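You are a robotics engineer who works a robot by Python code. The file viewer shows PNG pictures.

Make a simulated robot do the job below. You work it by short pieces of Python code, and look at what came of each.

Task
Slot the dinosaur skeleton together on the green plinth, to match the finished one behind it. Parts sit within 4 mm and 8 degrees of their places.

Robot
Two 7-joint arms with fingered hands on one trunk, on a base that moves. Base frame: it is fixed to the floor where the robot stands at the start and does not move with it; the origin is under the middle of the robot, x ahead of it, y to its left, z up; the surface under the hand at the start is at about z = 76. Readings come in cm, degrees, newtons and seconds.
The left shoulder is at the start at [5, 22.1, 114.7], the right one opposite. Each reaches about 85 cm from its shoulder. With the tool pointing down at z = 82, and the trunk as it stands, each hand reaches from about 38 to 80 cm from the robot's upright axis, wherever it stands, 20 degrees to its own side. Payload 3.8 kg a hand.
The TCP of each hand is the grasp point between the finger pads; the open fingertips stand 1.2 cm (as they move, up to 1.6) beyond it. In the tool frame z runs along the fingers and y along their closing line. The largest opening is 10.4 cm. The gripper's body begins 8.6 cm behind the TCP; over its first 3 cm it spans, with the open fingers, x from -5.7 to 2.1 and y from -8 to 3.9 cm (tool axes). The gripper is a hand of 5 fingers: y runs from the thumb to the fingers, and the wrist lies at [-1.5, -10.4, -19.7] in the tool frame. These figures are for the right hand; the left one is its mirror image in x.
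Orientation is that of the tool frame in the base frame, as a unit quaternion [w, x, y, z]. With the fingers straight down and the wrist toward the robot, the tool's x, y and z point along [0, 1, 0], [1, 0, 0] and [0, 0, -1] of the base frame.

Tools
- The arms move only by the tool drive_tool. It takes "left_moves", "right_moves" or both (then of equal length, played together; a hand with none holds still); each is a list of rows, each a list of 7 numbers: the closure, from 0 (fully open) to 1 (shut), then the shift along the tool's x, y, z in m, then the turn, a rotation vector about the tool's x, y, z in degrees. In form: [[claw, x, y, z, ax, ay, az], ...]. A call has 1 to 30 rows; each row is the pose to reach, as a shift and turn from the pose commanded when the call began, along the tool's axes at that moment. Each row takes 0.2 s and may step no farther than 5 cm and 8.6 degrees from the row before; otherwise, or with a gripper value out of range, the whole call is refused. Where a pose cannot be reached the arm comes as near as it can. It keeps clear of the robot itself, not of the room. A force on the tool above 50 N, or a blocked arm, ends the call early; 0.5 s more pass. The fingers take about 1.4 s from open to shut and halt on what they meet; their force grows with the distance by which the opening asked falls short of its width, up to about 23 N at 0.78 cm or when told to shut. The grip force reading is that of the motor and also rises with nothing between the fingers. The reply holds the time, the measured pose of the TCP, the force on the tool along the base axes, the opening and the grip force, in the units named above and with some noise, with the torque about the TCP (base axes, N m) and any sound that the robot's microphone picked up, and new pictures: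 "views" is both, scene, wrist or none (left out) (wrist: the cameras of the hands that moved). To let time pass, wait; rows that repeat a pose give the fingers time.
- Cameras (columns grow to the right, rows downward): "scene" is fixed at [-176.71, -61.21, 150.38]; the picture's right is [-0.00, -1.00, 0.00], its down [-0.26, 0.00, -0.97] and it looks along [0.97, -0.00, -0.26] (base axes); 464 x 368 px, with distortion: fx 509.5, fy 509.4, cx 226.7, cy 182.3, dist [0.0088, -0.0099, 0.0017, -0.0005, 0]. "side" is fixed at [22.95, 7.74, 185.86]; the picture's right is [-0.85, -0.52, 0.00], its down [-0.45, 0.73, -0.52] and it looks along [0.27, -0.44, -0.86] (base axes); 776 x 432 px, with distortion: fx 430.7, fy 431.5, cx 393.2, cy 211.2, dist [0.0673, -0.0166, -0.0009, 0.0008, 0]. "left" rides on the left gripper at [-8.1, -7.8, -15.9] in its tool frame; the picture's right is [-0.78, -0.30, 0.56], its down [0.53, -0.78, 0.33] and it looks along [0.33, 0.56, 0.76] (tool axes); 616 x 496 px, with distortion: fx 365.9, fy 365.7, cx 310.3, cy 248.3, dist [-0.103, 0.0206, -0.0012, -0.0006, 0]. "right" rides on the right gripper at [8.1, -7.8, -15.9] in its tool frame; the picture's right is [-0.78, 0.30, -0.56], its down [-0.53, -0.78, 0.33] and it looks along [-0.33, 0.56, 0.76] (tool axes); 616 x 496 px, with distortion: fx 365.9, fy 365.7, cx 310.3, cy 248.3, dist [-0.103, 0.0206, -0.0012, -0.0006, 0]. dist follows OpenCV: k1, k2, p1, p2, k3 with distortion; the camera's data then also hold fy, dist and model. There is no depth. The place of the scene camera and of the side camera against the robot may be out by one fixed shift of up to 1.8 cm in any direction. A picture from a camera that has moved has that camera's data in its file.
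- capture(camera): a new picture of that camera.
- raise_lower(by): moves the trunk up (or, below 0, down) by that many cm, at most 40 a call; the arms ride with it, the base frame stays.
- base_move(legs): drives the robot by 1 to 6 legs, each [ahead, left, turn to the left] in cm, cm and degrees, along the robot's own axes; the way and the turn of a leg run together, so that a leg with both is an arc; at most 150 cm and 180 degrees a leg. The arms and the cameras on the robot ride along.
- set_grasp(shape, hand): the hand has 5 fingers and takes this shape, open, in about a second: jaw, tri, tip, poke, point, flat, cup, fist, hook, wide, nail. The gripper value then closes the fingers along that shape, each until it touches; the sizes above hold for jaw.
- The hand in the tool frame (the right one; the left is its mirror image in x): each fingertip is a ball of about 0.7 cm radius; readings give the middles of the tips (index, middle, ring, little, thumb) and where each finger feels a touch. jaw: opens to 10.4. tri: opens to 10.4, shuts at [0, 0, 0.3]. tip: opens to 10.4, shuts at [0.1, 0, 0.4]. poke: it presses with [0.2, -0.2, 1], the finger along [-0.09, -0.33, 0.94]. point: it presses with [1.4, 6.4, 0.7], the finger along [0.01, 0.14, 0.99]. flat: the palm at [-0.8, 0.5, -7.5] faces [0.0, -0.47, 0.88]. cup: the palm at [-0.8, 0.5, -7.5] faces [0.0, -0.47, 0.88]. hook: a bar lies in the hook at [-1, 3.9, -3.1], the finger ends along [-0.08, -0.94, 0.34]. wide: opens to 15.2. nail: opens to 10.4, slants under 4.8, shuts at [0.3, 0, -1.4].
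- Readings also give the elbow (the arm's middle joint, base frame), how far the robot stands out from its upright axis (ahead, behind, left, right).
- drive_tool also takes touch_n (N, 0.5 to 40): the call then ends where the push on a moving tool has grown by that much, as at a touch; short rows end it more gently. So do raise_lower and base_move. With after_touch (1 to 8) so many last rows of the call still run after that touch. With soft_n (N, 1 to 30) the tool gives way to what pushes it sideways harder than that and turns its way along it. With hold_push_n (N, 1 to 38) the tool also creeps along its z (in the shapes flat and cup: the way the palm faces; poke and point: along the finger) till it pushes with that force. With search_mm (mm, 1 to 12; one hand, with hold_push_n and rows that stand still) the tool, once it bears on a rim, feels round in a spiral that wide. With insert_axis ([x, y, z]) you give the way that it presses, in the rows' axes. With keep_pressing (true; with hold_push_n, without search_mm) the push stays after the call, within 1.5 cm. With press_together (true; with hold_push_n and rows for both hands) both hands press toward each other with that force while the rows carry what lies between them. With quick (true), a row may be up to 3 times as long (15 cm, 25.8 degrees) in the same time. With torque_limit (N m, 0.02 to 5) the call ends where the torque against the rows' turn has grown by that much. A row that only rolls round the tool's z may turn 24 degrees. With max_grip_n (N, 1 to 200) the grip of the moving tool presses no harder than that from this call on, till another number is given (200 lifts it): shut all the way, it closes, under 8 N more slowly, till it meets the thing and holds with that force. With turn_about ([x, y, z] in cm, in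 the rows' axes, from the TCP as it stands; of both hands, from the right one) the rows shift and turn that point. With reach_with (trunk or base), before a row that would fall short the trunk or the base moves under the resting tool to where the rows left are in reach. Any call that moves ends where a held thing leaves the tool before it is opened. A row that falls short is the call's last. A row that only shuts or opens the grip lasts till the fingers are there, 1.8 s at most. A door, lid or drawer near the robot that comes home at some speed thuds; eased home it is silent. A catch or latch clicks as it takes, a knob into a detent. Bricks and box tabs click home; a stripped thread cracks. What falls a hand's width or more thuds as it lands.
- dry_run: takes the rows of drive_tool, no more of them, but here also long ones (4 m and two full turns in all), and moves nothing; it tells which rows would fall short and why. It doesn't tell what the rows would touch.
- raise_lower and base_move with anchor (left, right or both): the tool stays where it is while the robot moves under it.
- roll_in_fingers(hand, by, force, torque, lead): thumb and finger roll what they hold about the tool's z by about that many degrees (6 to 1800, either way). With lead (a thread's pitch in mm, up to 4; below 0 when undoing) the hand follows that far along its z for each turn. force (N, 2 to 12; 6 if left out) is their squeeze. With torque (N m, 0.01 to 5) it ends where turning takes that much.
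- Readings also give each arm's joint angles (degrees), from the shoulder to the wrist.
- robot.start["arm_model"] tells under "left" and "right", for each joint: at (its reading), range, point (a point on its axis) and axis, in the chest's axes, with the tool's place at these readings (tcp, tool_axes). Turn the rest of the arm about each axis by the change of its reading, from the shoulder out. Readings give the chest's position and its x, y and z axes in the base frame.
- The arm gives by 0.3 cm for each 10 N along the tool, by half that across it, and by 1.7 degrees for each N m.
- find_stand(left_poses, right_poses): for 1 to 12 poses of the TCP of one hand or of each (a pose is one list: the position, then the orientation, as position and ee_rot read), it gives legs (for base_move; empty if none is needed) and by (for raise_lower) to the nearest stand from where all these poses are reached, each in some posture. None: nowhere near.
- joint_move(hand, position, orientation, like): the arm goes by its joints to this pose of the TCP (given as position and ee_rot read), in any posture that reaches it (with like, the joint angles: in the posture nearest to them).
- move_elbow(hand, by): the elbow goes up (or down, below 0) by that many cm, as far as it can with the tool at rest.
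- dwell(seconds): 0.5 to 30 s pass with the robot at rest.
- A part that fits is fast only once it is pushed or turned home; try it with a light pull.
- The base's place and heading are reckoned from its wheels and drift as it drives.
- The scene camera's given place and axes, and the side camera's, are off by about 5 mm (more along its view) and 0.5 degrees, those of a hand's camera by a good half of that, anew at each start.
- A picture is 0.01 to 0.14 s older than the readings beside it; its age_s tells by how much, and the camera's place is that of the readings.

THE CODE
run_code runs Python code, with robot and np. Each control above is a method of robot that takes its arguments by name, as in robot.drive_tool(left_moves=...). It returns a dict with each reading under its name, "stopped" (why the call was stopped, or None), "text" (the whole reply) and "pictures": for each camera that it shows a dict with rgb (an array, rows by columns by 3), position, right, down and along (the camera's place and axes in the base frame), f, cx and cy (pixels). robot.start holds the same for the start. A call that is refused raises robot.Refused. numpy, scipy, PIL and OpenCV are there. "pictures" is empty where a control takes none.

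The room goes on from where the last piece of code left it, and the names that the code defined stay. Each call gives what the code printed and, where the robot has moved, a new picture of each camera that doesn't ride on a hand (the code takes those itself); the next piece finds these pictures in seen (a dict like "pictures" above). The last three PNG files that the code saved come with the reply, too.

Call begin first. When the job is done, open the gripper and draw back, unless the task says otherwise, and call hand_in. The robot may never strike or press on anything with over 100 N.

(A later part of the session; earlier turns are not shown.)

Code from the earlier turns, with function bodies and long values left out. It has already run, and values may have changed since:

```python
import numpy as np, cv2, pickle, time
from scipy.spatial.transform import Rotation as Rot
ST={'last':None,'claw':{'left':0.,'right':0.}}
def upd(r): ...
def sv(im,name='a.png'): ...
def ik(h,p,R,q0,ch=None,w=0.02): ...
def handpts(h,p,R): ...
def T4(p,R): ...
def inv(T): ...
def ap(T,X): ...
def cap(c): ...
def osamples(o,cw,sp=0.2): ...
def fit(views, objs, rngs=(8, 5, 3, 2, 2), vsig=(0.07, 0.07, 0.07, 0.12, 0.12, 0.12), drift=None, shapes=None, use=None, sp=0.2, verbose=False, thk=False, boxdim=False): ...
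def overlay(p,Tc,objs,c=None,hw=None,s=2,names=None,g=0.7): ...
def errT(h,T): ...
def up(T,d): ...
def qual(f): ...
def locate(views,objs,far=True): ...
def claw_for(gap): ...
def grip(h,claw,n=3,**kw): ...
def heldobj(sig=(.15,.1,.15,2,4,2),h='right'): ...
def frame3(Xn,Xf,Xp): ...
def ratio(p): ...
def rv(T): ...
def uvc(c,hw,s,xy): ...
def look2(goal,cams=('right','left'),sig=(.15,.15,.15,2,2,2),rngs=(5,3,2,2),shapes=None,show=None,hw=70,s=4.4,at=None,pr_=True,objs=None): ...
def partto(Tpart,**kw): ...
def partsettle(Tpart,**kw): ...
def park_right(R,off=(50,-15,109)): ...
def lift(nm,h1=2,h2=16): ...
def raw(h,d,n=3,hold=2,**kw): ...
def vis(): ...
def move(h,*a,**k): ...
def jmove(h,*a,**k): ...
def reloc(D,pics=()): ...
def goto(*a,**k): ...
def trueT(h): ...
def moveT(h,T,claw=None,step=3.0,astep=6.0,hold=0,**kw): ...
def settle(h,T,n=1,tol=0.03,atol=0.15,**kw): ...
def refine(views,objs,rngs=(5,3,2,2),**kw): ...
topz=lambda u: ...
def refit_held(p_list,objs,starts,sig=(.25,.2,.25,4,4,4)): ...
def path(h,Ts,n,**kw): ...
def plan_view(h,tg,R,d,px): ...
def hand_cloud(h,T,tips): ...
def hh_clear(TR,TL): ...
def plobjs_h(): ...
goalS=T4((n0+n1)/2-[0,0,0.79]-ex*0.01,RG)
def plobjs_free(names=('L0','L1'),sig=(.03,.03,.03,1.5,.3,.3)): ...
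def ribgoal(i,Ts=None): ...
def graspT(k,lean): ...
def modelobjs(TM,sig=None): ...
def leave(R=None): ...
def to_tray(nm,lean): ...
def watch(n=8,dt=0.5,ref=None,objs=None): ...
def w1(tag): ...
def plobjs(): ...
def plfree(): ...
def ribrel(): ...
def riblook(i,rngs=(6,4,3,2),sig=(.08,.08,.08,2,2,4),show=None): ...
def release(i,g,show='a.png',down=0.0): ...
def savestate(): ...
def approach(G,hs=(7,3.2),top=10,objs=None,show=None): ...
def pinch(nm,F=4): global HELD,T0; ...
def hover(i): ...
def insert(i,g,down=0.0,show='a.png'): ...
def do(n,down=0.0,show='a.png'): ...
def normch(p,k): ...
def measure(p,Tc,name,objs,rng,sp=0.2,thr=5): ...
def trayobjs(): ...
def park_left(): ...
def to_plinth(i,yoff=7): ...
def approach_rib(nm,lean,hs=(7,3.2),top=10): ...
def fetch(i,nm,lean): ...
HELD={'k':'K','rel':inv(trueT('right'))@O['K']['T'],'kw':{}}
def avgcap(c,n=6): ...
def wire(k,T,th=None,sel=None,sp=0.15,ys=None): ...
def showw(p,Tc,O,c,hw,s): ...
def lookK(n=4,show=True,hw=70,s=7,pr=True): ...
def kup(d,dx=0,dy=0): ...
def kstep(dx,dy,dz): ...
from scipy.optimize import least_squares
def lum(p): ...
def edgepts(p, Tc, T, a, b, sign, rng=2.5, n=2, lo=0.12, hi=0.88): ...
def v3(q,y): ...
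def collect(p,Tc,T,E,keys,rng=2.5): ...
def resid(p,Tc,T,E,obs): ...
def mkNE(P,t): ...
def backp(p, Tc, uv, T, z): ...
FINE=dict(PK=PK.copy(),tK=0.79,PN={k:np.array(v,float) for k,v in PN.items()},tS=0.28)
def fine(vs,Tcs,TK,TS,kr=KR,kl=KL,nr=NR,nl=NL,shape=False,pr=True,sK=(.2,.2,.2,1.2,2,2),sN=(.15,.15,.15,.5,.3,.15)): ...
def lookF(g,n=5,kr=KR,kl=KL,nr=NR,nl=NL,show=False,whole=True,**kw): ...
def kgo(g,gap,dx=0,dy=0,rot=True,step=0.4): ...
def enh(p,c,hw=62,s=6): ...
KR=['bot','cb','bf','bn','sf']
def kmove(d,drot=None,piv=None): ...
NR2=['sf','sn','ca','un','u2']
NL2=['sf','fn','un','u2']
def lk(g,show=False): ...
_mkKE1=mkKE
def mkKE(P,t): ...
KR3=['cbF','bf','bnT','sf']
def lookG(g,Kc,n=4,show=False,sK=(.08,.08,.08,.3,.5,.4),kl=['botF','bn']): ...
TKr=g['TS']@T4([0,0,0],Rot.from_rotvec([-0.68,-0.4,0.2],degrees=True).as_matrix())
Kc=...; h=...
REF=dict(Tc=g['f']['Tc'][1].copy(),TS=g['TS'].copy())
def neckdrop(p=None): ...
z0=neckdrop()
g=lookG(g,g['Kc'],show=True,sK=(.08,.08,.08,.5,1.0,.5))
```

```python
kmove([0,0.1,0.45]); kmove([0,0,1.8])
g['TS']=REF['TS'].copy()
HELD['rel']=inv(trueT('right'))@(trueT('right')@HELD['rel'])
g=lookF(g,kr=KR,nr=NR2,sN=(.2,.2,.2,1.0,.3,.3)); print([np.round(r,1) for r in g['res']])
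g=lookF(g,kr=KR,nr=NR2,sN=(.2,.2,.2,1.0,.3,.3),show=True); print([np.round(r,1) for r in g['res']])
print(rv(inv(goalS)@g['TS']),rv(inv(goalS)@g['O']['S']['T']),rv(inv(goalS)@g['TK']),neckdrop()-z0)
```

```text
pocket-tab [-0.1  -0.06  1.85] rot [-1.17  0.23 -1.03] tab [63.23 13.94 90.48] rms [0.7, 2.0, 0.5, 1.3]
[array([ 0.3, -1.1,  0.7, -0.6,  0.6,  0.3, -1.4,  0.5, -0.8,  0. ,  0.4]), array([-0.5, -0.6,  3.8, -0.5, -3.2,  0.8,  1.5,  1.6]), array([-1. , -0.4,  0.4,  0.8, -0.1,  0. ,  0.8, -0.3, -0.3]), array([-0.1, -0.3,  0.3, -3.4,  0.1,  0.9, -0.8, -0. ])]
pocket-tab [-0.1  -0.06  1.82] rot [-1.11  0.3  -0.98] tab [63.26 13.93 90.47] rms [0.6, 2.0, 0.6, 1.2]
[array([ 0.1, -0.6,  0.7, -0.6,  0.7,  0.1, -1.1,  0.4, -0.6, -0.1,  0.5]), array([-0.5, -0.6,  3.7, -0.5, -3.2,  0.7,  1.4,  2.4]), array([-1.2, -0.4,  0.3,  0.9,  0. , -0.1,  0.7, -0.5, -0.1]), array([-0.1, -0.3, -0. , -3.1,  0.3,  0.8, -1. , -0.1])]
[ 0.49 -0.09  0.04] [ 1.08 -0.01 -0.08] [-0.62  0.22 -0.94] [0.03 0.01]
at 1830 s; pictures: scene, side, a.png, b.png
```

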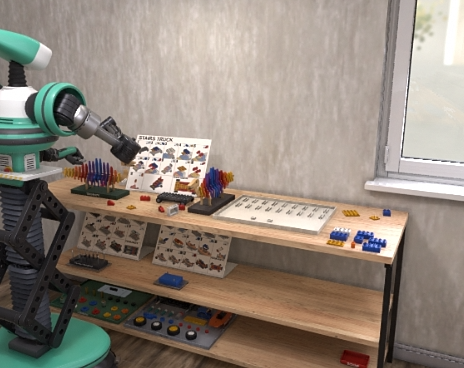

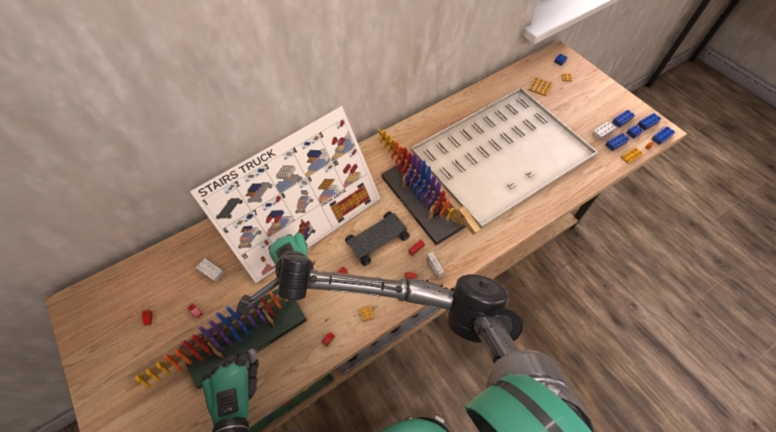

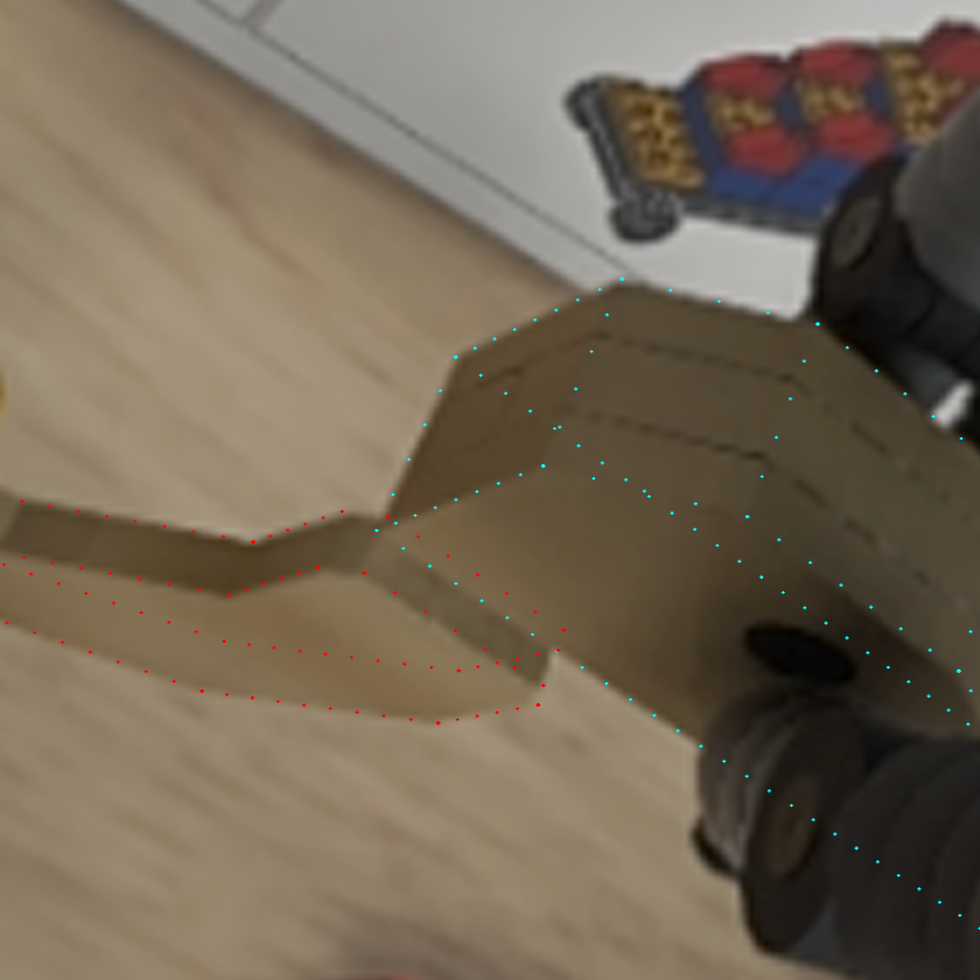

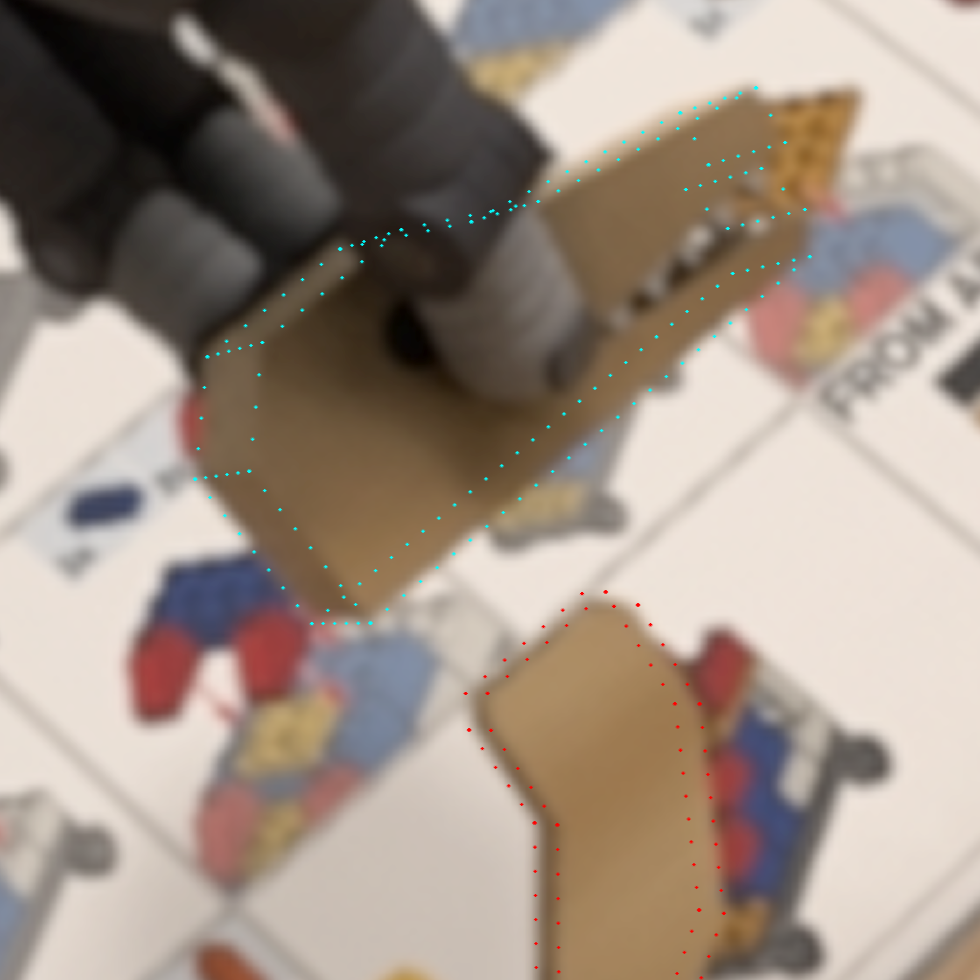

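```python
o=g['off']; kmove([-o[0]-0.04,-o[1]-0.02,0],-g['rot']*np.array([0.9,0.5,0.7]),g['pk'])
g=lookF(g,kr=KR,nr=NR2,sN=(.2,.2,.2,1.0,.3,.3))
Kc=inv(g['f']['Tc'][0])@g['TK']; g['Kc']=Kc
KR3=['cbF','bf','bnT','botT']
o=g['off']; kmove([-o[0]-0.04,-o[1]-0.02,0.45-o[2]])
SK=(.08,.08,.08,.3,.5,.3)
g=lookG(g,Kc,sK=SK,kl=['botF']); print([np.round(r,1) for r in g['res']])
for i in range(8):
    o=g['off']; ey=o[1]+0.03
    if o[2]<0.06 and abs(ey)<0.03: break
    dz=-min(0.15,max(0,o[2]-0.02))
    d=[np.clip(-(o[0]+0.04)*0.5,-.05,.05),np.clip(-ey*0.7,-.08,.08),dz]; print('  cmd',np.round(d,3))
    kmove(d); g=lookG(g,Kc,n=3,sK=SK,kl=['botF']); print('     drop',neckdrop(g['vs'][1])-z0)
print([np.round(r,1) for r in g['res']])
```

```text
pocket-tab [-0.06 -0.    1.83] rot [-0.22  0.3  -0.56] tab [63.26 13.92 90.47] rms [2.5, 2.0, 0.8, 1.2]
pocket-tab [-0.05 -0.12  0.4 ] rot [ 0.02  0.52 -0.61] tab [63.24 13.89 90.47] rms [0.6, 1.0, 0.6, 0.9]
[array([ 0.1,  0.7, -0.3, -1.1,  0.7, -0.2,  0.3]), array([ 0.8,  0.9, -1.2]), array([-0.7, -0.9,  0.5,  1. , -0. ,  0. , -0.2,  0.6, -0.3]), array([-0.1, -0.5, -1.6,  0.5,  1.1, -1.2, -0.4])]
  cmd [ 0.    0.06 -0.15]
pocket-tab [-0.41 -0.21  0.14] rot [ 1.07 -1.21 -0.29] tab [63.11 13.97 90.62] rms [0.7, 0.3, 0.6, 1.4]
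     drop [0.03 0.02]
  cmd [ 0.05  0.08 -0.12]
pocket-tab [-0.04  0.1   0.17] rot [ 0.15 -0.06 -0.44] tab [63.23 13.89 90.5 ] rms [0.6, 0.2, 0.8, 0.7]
     drop [0.03 0.03]
  cmd [-0.   -0.08 -0.15]
pocket-tab [0.02 0.06 0.06] rot [-0.21 -0.12  0.97] tab [63.27 13.91 90.45] rms [3.6, 0.3, 0.5, 0.8]
     drop [0.03 0.02]
  cmd [-0.03 -0.06 -0.04]
pocket-tab [0.04 0.02 0.01] rot [-0.23 -0.01  0.75] tab [63.28 13.9  90.44] rms [1.8, 0.3, 0.6, 0.7]
     drop [0.03 0.02]
  cmd [-0.04 -0.04  0.  ]
pocket-tab [ 0.   -0.08 -0.05] rot [-0.43 -0.35 -0.79] tab [63.27 13.92 90.5 ] rms [0.5, 0.2, 0.5, 0.7]
     drop [0.02 0.04]
  cmd [-0.02  0.04  0.  ]
pocket-tab [ 0.   -0.07 -0.04] rot [-0.34 -0.44 -0.5 ] tab [63.28 13.92 90.49] rms [0.3, 0.1, 0.6, 0.6]
     drop [0.   0.03]
  cmd [-0.02  0.03  0.  ]
pocket-tab [-0.1  -0.05 -0.03] rot [-0.26 -0.14 -0.35] tab [63.27 13.93 90.47] rms [0.4, 0.1, 0.6, 0.8]
     drop [0.04 0.04]
[array([-0.7,  0.6, -0.3,  0.2, -0.1,  0.2, -0.2]), array([0.1, 0. , 0.1]), array([-1.2, -0.6,  0.5,  0.7,  0.1, -0.4,  0.4, -0.3,  0.1]), array([ 0. , -0.5, -1.1,  0.4,  1.2, -1.1, -0.4])]
at 1841 s; pictures: scene, side
```

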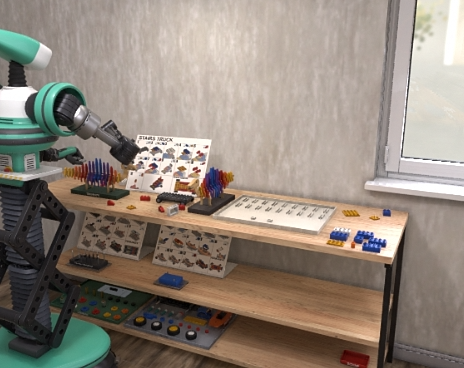

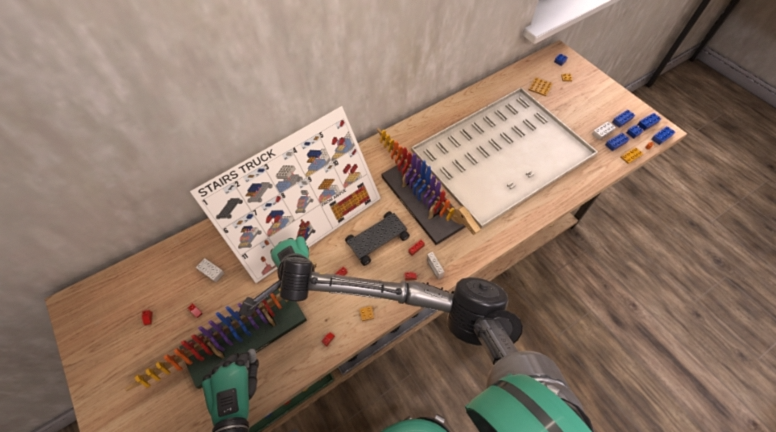

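```python
z0=neckdrop(g['vs'][1]); print(z0)
for i in range(5):
    kmove([0,0,-0.12]); g=lookG(g,Kc,n=2,sK=SK,kl=['botF']); z=neckdrop(g['vs'][1])-z0
    print('     drop',z,ST['last']['right_contact_force'])
    if z[1]<-0.06: break
g=lookG(g,Kc,sK=SK,kl=['botF'],show=True)
```

```text
[0.07 0.01]
pocket-tab [-0.1  -0.05 -0.07] rot [-0.11  0.04  0.59] tab [63.28 13.91 90.4 ] rms [0.9, 0.2, 0.6, 1.0]
     drop [ 0.01 -0.02] [-0.7, -0.6, 1.4]
pocket-tab [-0.13 -0.06 -0.11] rot [-0.06  0.25  0.6 ] tab [63.27 13.93 90.36] rms [1.0, 0.3, 0.7, 1.9]
     drop [ 0.03 -0.06] [-0.2, 0.7, 0.3]
pocket-tab [-0.16 -0.07 -0.13] rot [-0.    0.34  0.63] tab [63.26 13.94 90.33] rms [1.1, 0.4, 0.7, 2.3]
     drop [ 0.04 -0.09] [0.5, 0.3, 0.4]
pocket-tab [-0.16 -0.08 -0.14] rot [0.01 0.24 0.61] tab [63.26 13.93 90.34] rms [1.1, 0.4, 0.6, 2.2]
at 1845 s; pictures: scene, side, a.png, b.png
```

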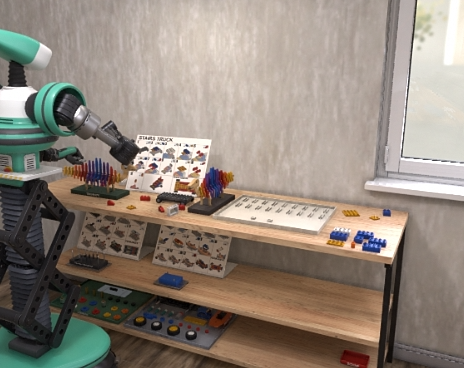

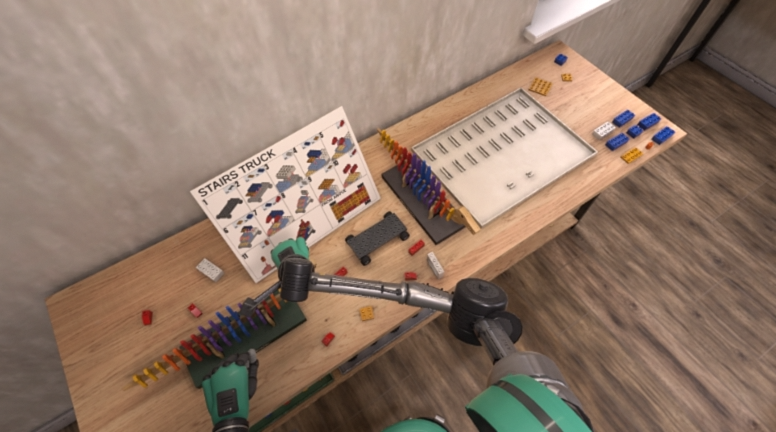

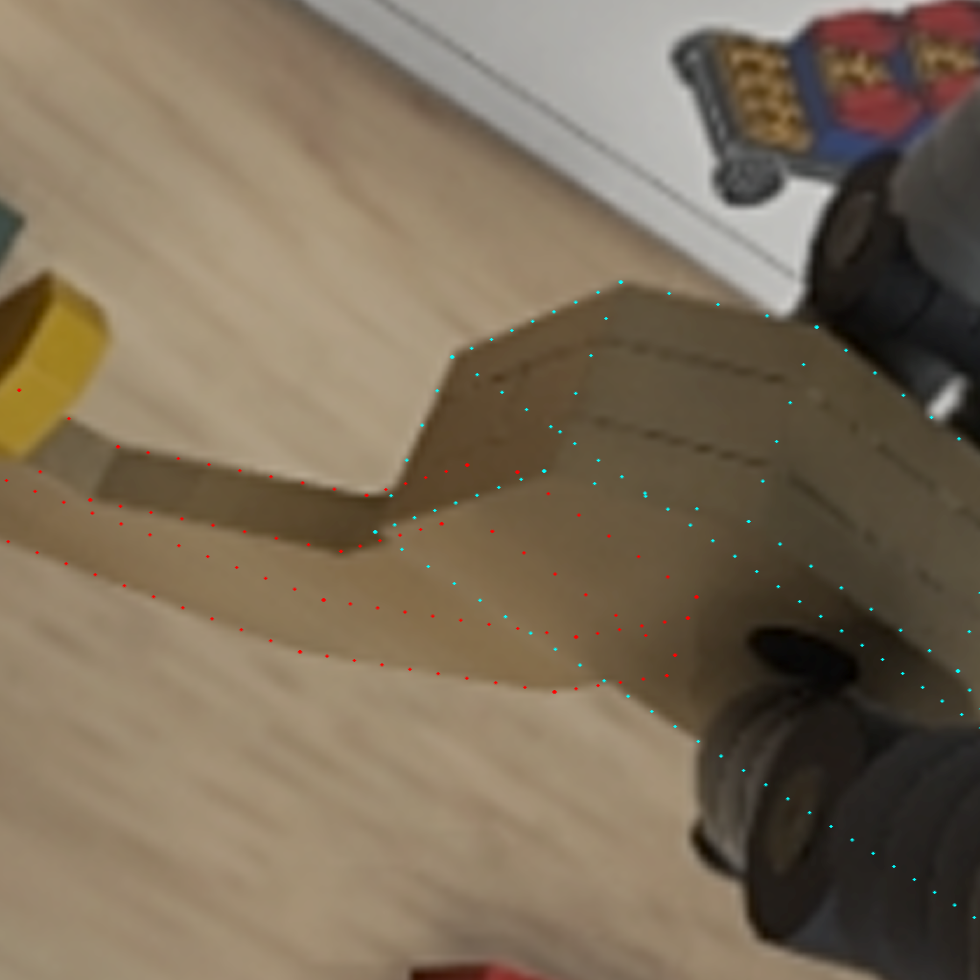

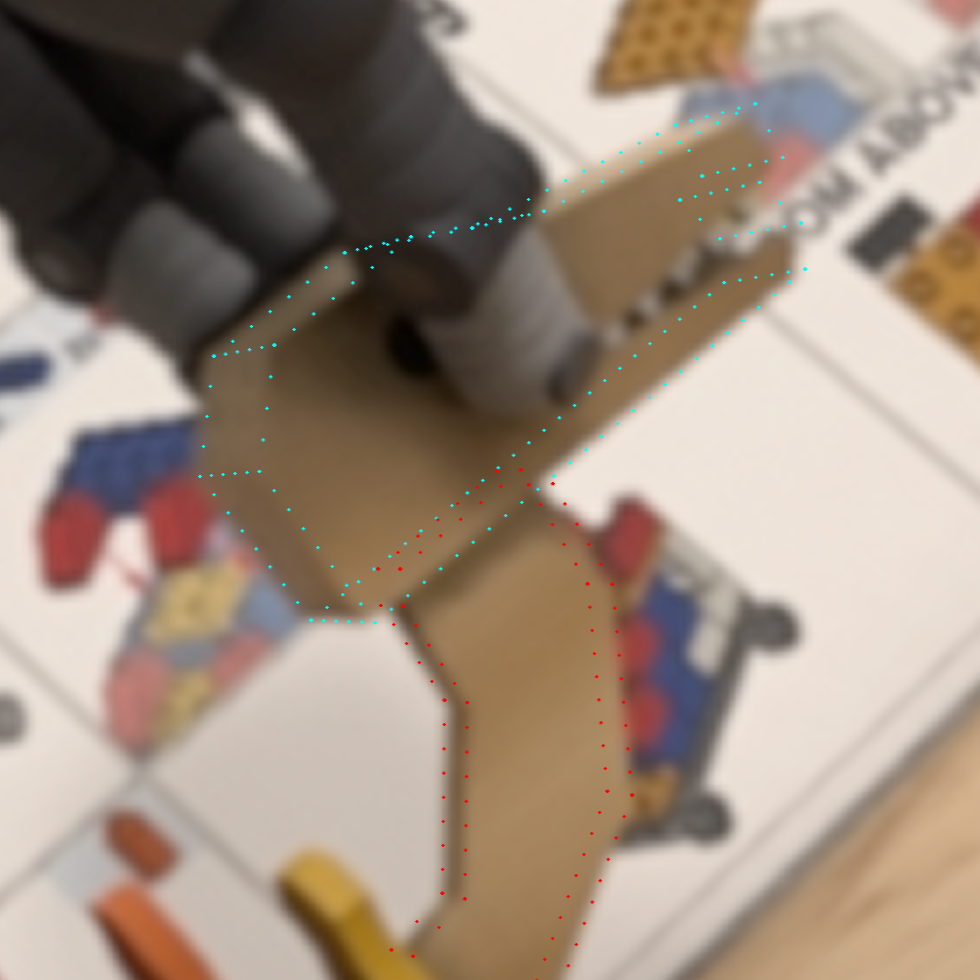

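```python
kmove([0,0,0.5]); kmove([0,0,1.5])
g['TS']=REF['TS'].copy()
g=lookF(g,kr=KR,nr=NR2,sN=(.2,.2,.2,1.0,.3,.3))
A=trueT('right'); Rg=goalS[:3,:3]; Rw=Rg@Rot.from_rotvec([10-g['rot'][0],0,0],degrees=True).as_matrix()@Rg.T
Tn=T4(g['pk'],np.eye(3))@T4([0,0,0],Rw)@T4(-g['pk'],np.eye(3))@A
hp=handpts('right',Tn[:3,3],Tn[:3,:3]); print(hp.min(0),hp.max(0),hp[np.argmax(hp[:,0])], ik('right',Tn[:3,3],Tn[:3,:3],ST['last']['right_joint angles']))
moveT('right',Tn,step=0.5,astep=1.0,hold=1)
g=lookF(g,kr=KR,nr=NR2,sN=(.2,.2,.2,1.0,.3,.3),show=True); print([np.round(r,1) for r in g['res']]); print(neckdrop()-z0)
```

```text
pocket-tab [-0.03 -0.12  1.66] rot [-0.97 -0.72 -0.46] tab [63.26 13.92 90.48] rms [0.6, 0.7, 0.8, 1.4]
[56.69  8.72 92.17] [ 69.8   23.13 115.29] [69.8   8.72 94.93] (array([ 77.18,  25.56, -87.1 ,  83.14,  48.6 , -76.65,  57.45]), np.float64(0.0013892167391159707), np.float64(38.35304557505722))
pocket-tab [-0.07 -0.08  1.54] rot [10.03 -0.35 -0.32] tab [63.25 13.92 90.49] rms [2.4, 1.0, 0.9, 1.5]
[array([ 7.8,  0.2, -0.8, -0.3,  1.3, -0. , -0.7, -0.4, -0.5,  0.5, -0. ]), array([-1.6, -0.6,  2. ,  0.2, -0.4,  0.8,  0.6,  0.5]), array([-2.3, -0.7,  0.3,  1.1, -0.1, -0.1,  0.1, -0.5,  0. ]), array([-0. , -0.3,  0.2, -3.8,  0.4,  1.1, -1.2, -0.1])]
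[ 0.   -0.03]
at 1851 s; pictures: scene, side, a.png, b.png
```

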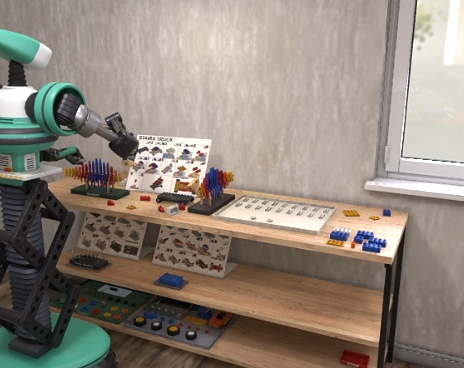

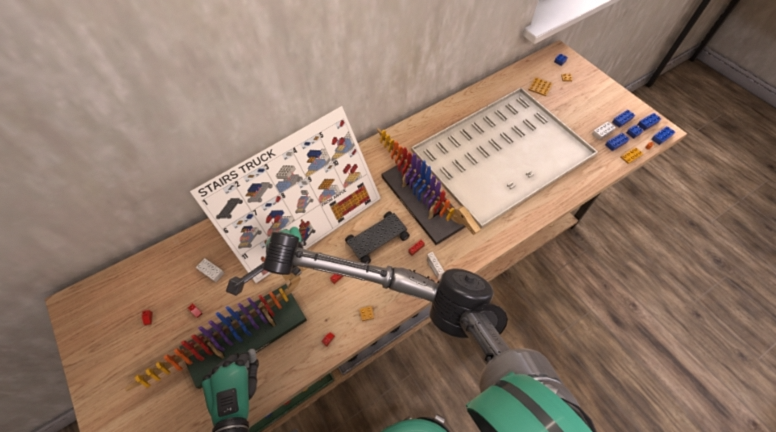

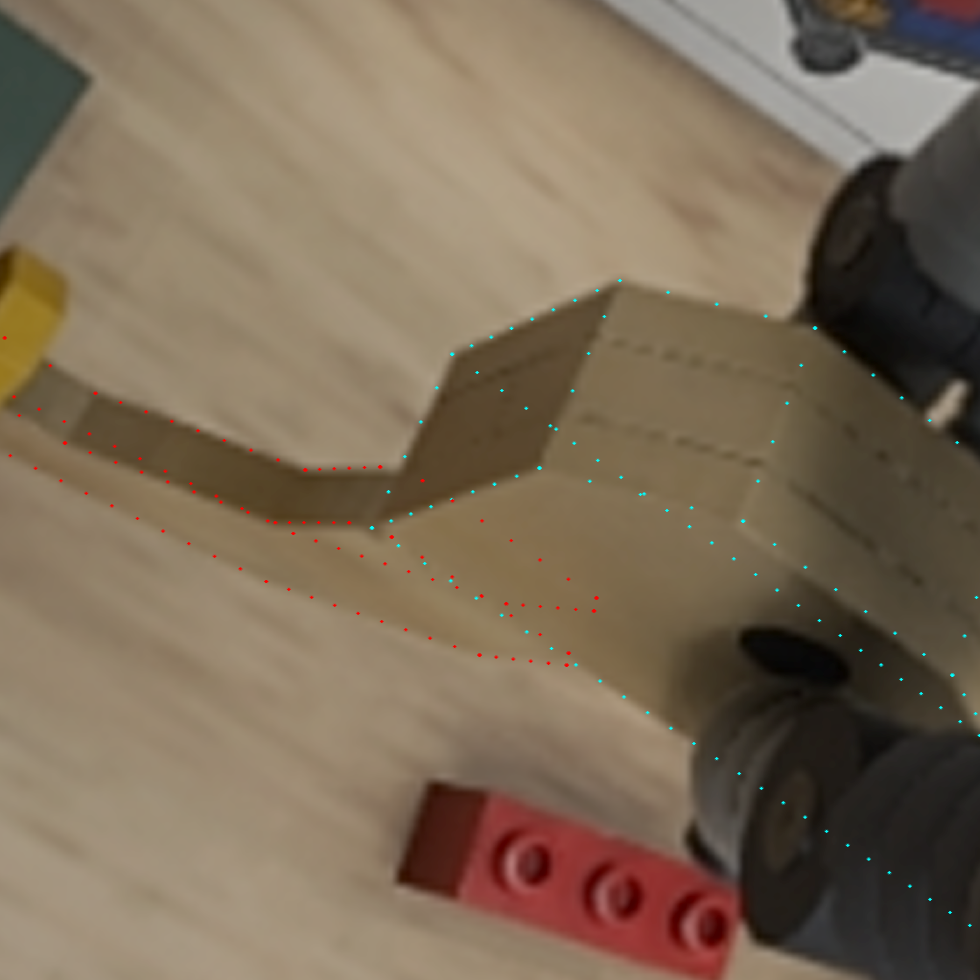

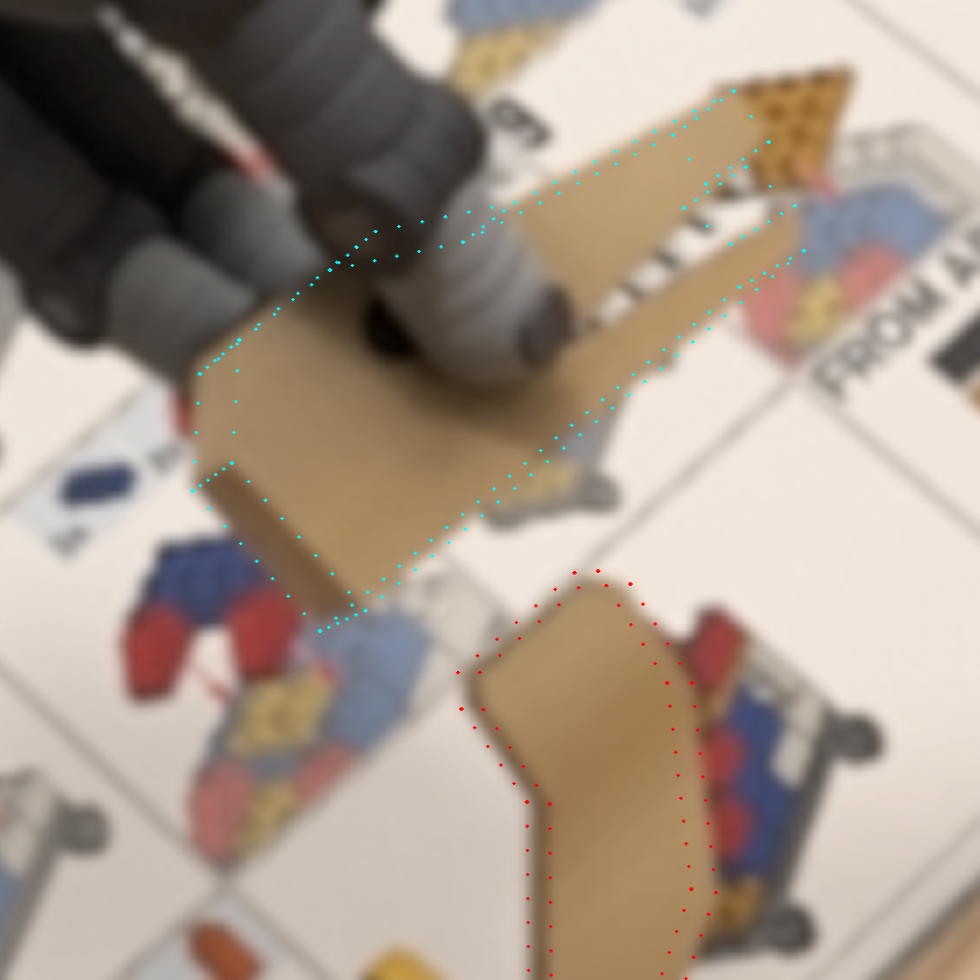

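```python
Kc=inv(g['f']['Tc'][0])@g['TK']
KR3=['cbF','bf','bnT','botT','ct','sf']
SK=(.1,.1,.1,.5,1.0,.5); KL3=['botF','bn']
o=g['off']; kmove([-o[0]-0.03,-o[1]-0.2,0.4-o[2]])
g=lookG(g,Kc,sK=SK,kl=KL3); print([np.round(r,1) for r in g['res']])
z0=neckdrop(g['vs'][1]); print(z0)
for i in range(8):
    o=g['off']; dz=-0.15 if o[2]>0.2 else -0.06
    d=[np.clip(-(o[0]+0.03)*0.5,-.04,.04),np.clip(-(o[1]+0.2)*0.5,-.05,.05),dz]
    kmove(d); g=lookG(g,Kc,n=3,sK=SK,kl=KL3); z=neckdrop(g['vs'][1])-z0; print('     drop',z)
    if z[1]<-0.025 or g['off'][2]<-0.13: break
g=lookG(g,Kc,sK=SK,kl=KL3,show=True); print([np.round(r,1) for r in g['res']])
```

```text
pocket-tab [-0.02 -0.17  0.47] rot [ 9.72 -0.12 -0.37] tab [63.28 13.93 90.45] rms [0.3, 0.5, 1.0, 1.6]
[array([-0.3,  0.5,  0. , -0.8,  0.3, -0.3,  0. , -0.2,  0.4,  0.2,  0.2]), array([-0.3, -0.5,  0.9,  0.2,  0.1]), array([-1.6, -0.8,  0.8,  2. ,  0. ,  0.7, -0.1, -0.5,  0.2]), array([-0.1, -0.5, -3.8,  0.4,  1. , -1.3, -0.2])]
[ 0.07 -0.01]
pocket-tab [-0.06 -0.24  0.26] rot [ 9.94 -0.23 -0.45] tab [63.27 13.92 90.46] rms [0.6, 1.7, 1.0, 1.5]
     drop [-0.  0.]
pocket-tab [-0.01 -0.23  0.2 ] rot [11.61 -0.55 -0.04] tab [63.28 13.92 90.43] rms [0.9, 0.9, 1.0, 1.5]
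     drop [-0. -0.]
pocket-tab [-0.04 -0.16  0.08] rot [11.66 -0.45 -0.05] tab [63.3  13.91 90.43] rms [0.8, 0.3, 1.0, 1.5]
     drop [-0.  0.]
pocket-tab [ 0.05 -0.14  0.03] rot [11.12 -0.07 -1.28] tab [63.28 13.9  90.45] rms [0.6, 0.7, 1.0, 1.3]
     drop [-0.01  0.01]
pocket-tab [ 0.02 -0.2  -0.05] rot [11.09 -0.07 -1.23] tab [63.28 13.91 90.45] rms [0.6, 0.5, 1.0, 1.4]
     drop [-0.  0.]
pocket-tab [-0.03 -0.24 -0.08] rot [11.14 -0.23 -1.35] tab [63.27 13.91 90.46] rms [0.6, 0.1, 0.9, 1.1]
     drop [-0.01  0.01]
pocket-tab [-0.03 -0.23 -0.1 ] rot [11.92 -0.14 -1.16] tab [63.23 13.9  90.44] rms [0.7, 0.3, 1.0, 0.8]
     drop [-0.04  0.01]
pocket-tab [-0.02 -0.25 -0.13] rot [11.95 -0.16 -0.99] tab [63.19 13.92 90.44] rms [0.7, 0.5, 1.0, 0.6]
     drop [-0.05 -0.03]
pocket-tab [-0.02 -0.28 -0.1 ] rot [11.95 -0.21 -0.86] tab [63.17 13.92 90.44] rms [0.7, 0.4, 0.9, 0.6]
[array([ 0.2,  0.3,  0.6, -0.9,  0.7,  0.1,  1.4, -0.1,  0.1, -0.3, -1.3]), array([ 0.4,  0.1,  0.1, -0.4, -0.5]), array([-2.1, -1.2,  0.3,  1.3,  0.1, -0.2, -0.4, -0.3,  0.3]), array([ 0. , -0.6, -0.5,  0.2,  0.9, -1.1, -0.4])]
at 1862 s; pictures: scene, side, a.png, b.png
```

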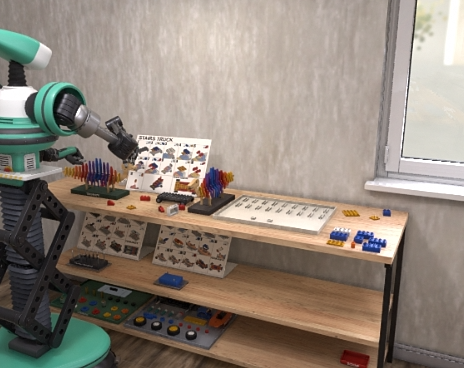

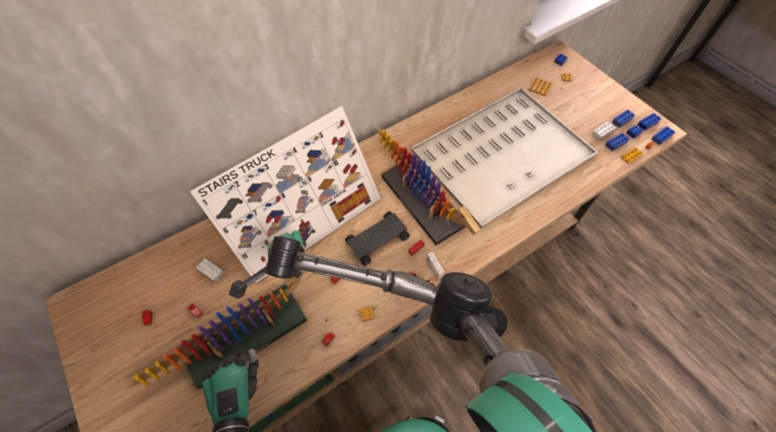

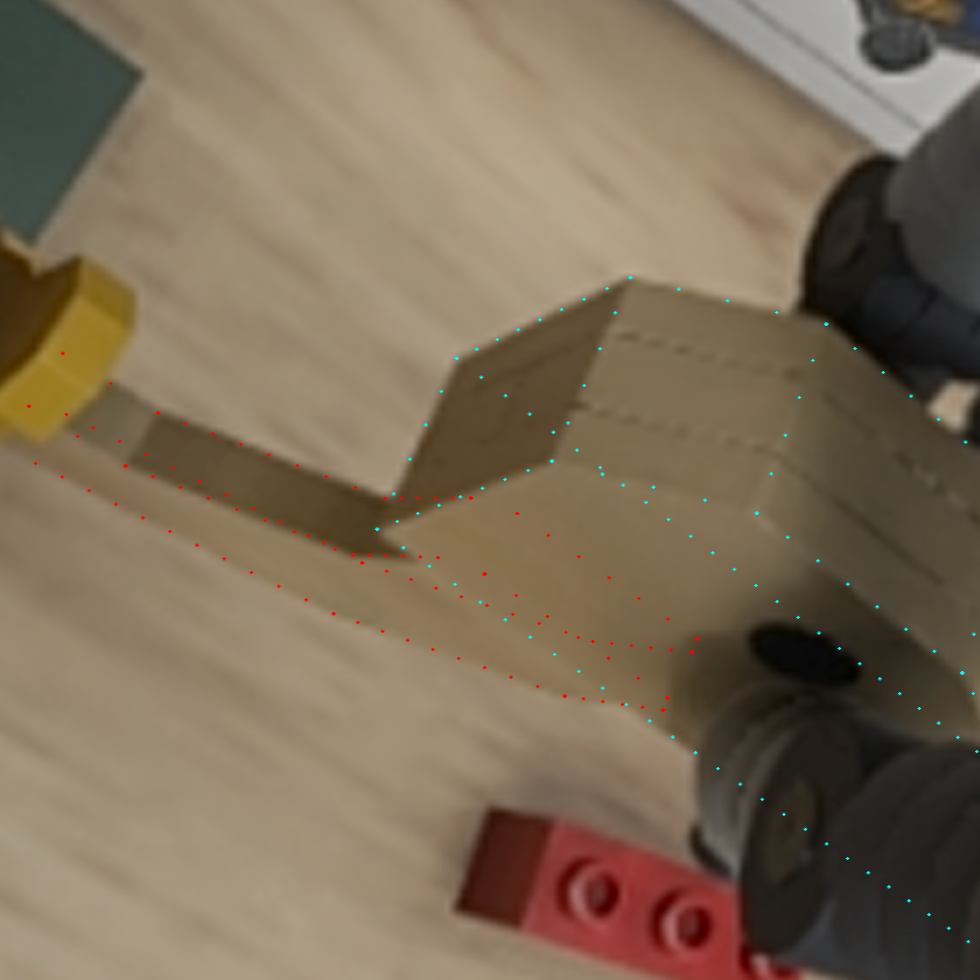

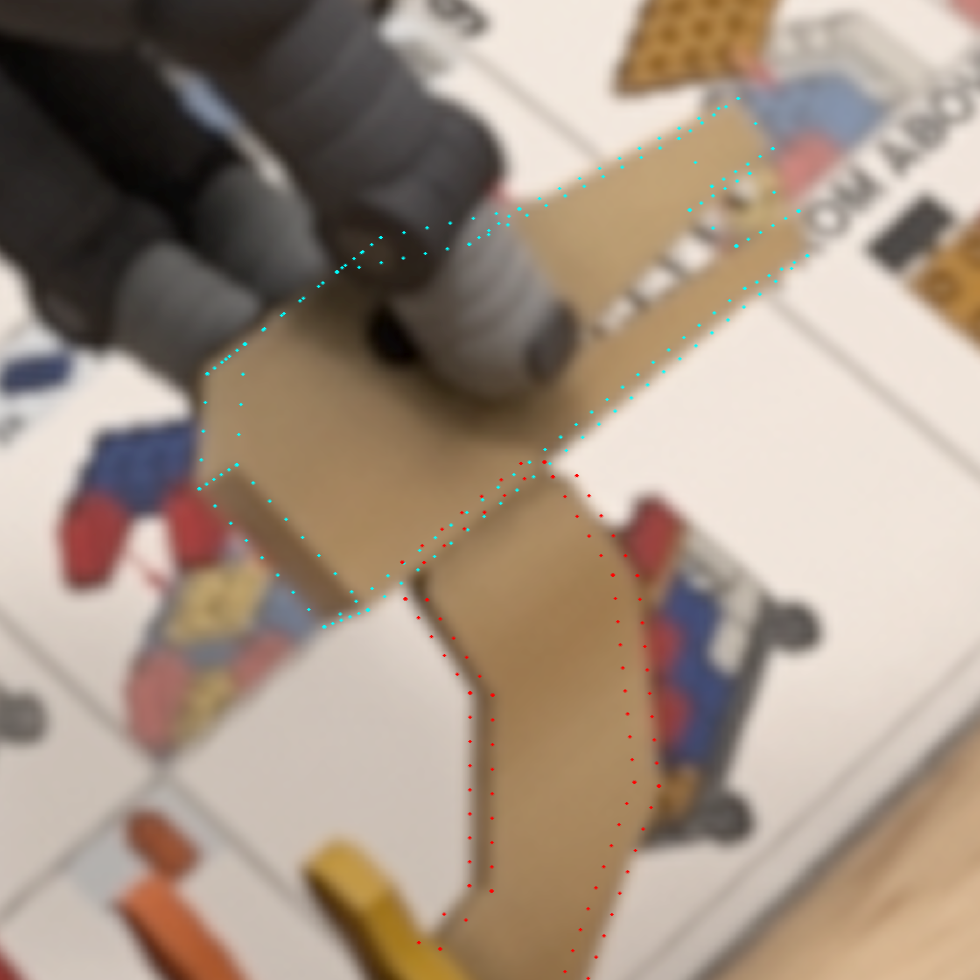

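```python
kmove([0,0,0.07]); g=lookG(g,g['Kc'],n=3,sK=SK,kl=KL3); print('     drop',neckdrop(g['vs'][1])-z0)
ys=[]
for i in range(8):
    o=g['off']
    d=[np.clip(-(o[0]+0.03)*0.5,-.04,.04),0.06,np.clip(-(o[2]+0.06)*0.7,-.04,.04)]
    kmove(d); g=lookG(g,g['Kc'],n=3,sK=SK,kl=KL3); z=neckdrop(g['vs'][1])-z0; print('     drop',z,'cmd',np.round(d,2))
    if g['off'][1]>0.2 or g['top'][0]<63.08: break
g=lookG(g,g['Kc'],sK=SK,kl=KL3,show=True)
```

```text
pocket-tab [-0.03 -0.25 -0.11] rot [12.29 -0.4   0.84] tab [63.17 13.9  90.5 ] rms [0.5, 0.5, 1.0, 0.5]
     drop [-0.1  -0.02]
pocket-tab [-0.07 -0.24 -0.12] rot [12.69 -0.32  0.78] tab [63.13 13.93 90.5 ] rms [0.5, 0.1, 0.9, 0.6]
     drop [-0.11 -0.03] cmd [-0.    0.06  0.03]
pocket-tab [-0.07 -0.24 -0.12] rot [12.73 -0.36  0.77] tab [63.11 13.94 90.5 ] rms [0.4, 0.1, 0.9, 0.5]
     drop [-0.11 -0.03] cmd [0.02 0.06 0.04]
pocket-tab [-0.08 -0.01 -0.09] rot [11.89  0.17  0.72] tab [63.23 13.93 90.48] rms [0.5, 0.6, 1.1, 0.7]
     drop [-0.04 -0.03] cmd [0.02 0.06 0.04]
pocket-tab [-0.01 -0.05 -0.08] rot [10.7  -0.23 -0.31] tab [63.19 13.92 90.52] rms [0.6, 0.4, 1.0, 0.7]
     drop [-0.04 -0.02] cmd [0.02 0.06 0.02]
pocket-tab [-0.01 -0.06 -0.06] rot [10.46 -0.25 -0.36] tab [63.19 13.92 90.5 ] rms [0.5, 0.1, 1.0, 0.8]
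     drop [-0.04 -0.03] cmd [-0.01  0.06  0.02]
pocket-tab [-0.07  0.01 -0.08] rot [11.49 -0.27  0.16] tab [63.18 13.93 90.49] rms [0.5, 0.2, 1.0, 0.5]
     drop [-0.06 -0.01] cmd [-0.01  0.06  0.  ]
pocket-tab [-0.05  0.01 -0.07] rot [12.46 -0.39  0.26] tab [63.1  13.91 90.49] rms [0.5, 0.3, 0.9, 0.5]
     drop [-0.1   0.01] cmd [0.02 0.06 0.01]
pocket-tab [-0.05  0.01 -0.06] rot [12.57 -0.49  0.26] tab [63.08 13.92 90.5 ] rms [0.5, 0.2, 0.9, 0.6]
     drop [-0.1  0. ] cmd [0.01 0.06 0.01]
pocket-tab [-0.05  0.01 -0.06] rot [12.56 -0.57  0.28] tab [63.09 13.92 90.5 ] rms [0.4, 0.1, 0.9, 0.5]
at 1872 s; pictures: scene, side, a.png, b.png
```

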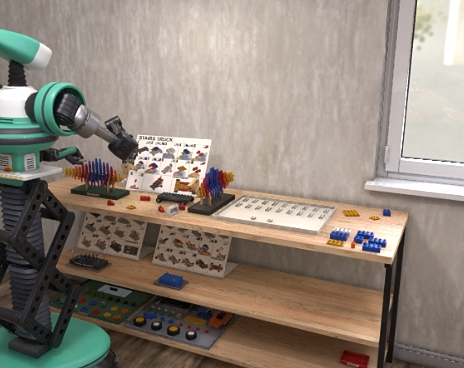

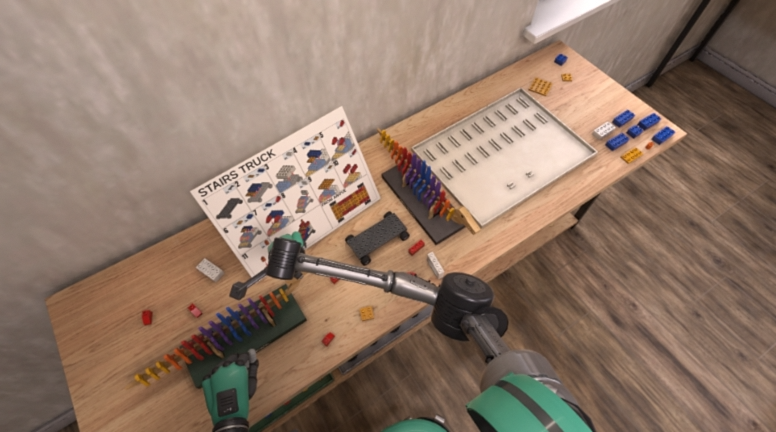

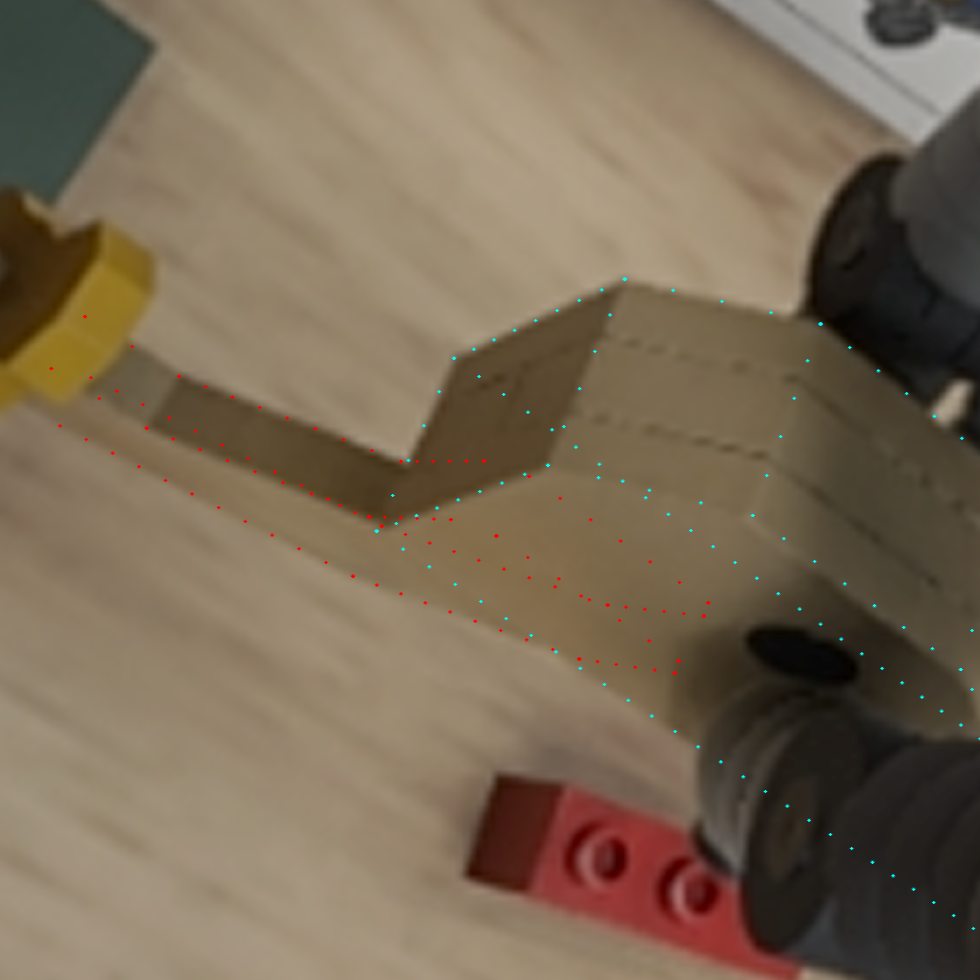

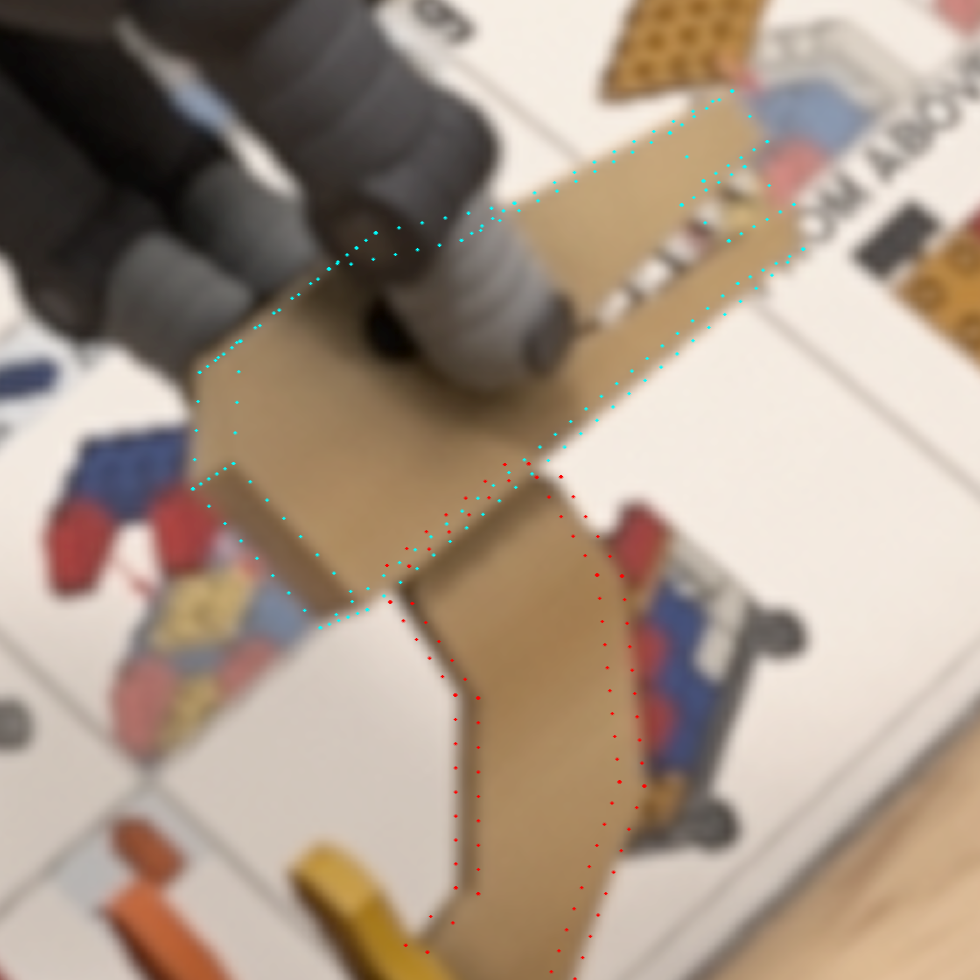

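```python
z1=neckdrop(g['vs'][1])
for i in range(3):
    kmove([0,0,-0.1],None if i==0 else [-1.5,0,0],g['pk']); g=lookG(g,g['Kc'],n=3,sK=SK,kl=KL3); z=neckdrop(g['vs'][1])-z0; print('     drop',z)
    if z[1]<-0.07: break
g=lookG(g,g['Kc'],sK=SK,kl=KL3,show=True)
```

```text
pocket-tab [-0.06 -0.   -0.21] rot [13.17 -0.81  0.37] tab [63.07 13.92 90.51] rms [0.5, 0.4, 1.0, 0.6]
     drop [-0.11  0.02]
pocket-tab [-0.05 -0.01 -0.28] rot [12.59 -0.75  0.32] tab [63.03 13.9  90.49] rms [0.5, 0.2, 1.1, 0.6]
     drop [-0.13  0.02]
pocket-tab [-0.05  0.01 -0.36] rot [10.69 -1.18  0.38] tab [63.06 13.93 90.48] rms [0.4, 0.2, 1.0, 0.4]
     drop [-0.11  0.03]
pocket-tab [-0.05  0.01 -0.35] rot [10.63 -1.23  0.39] tab [63.07 13.93 90.48] rms [0.5, 0.2, 1.1, 0.5]
at 1877 s; pictures: scene, side, a.png, b.png
```

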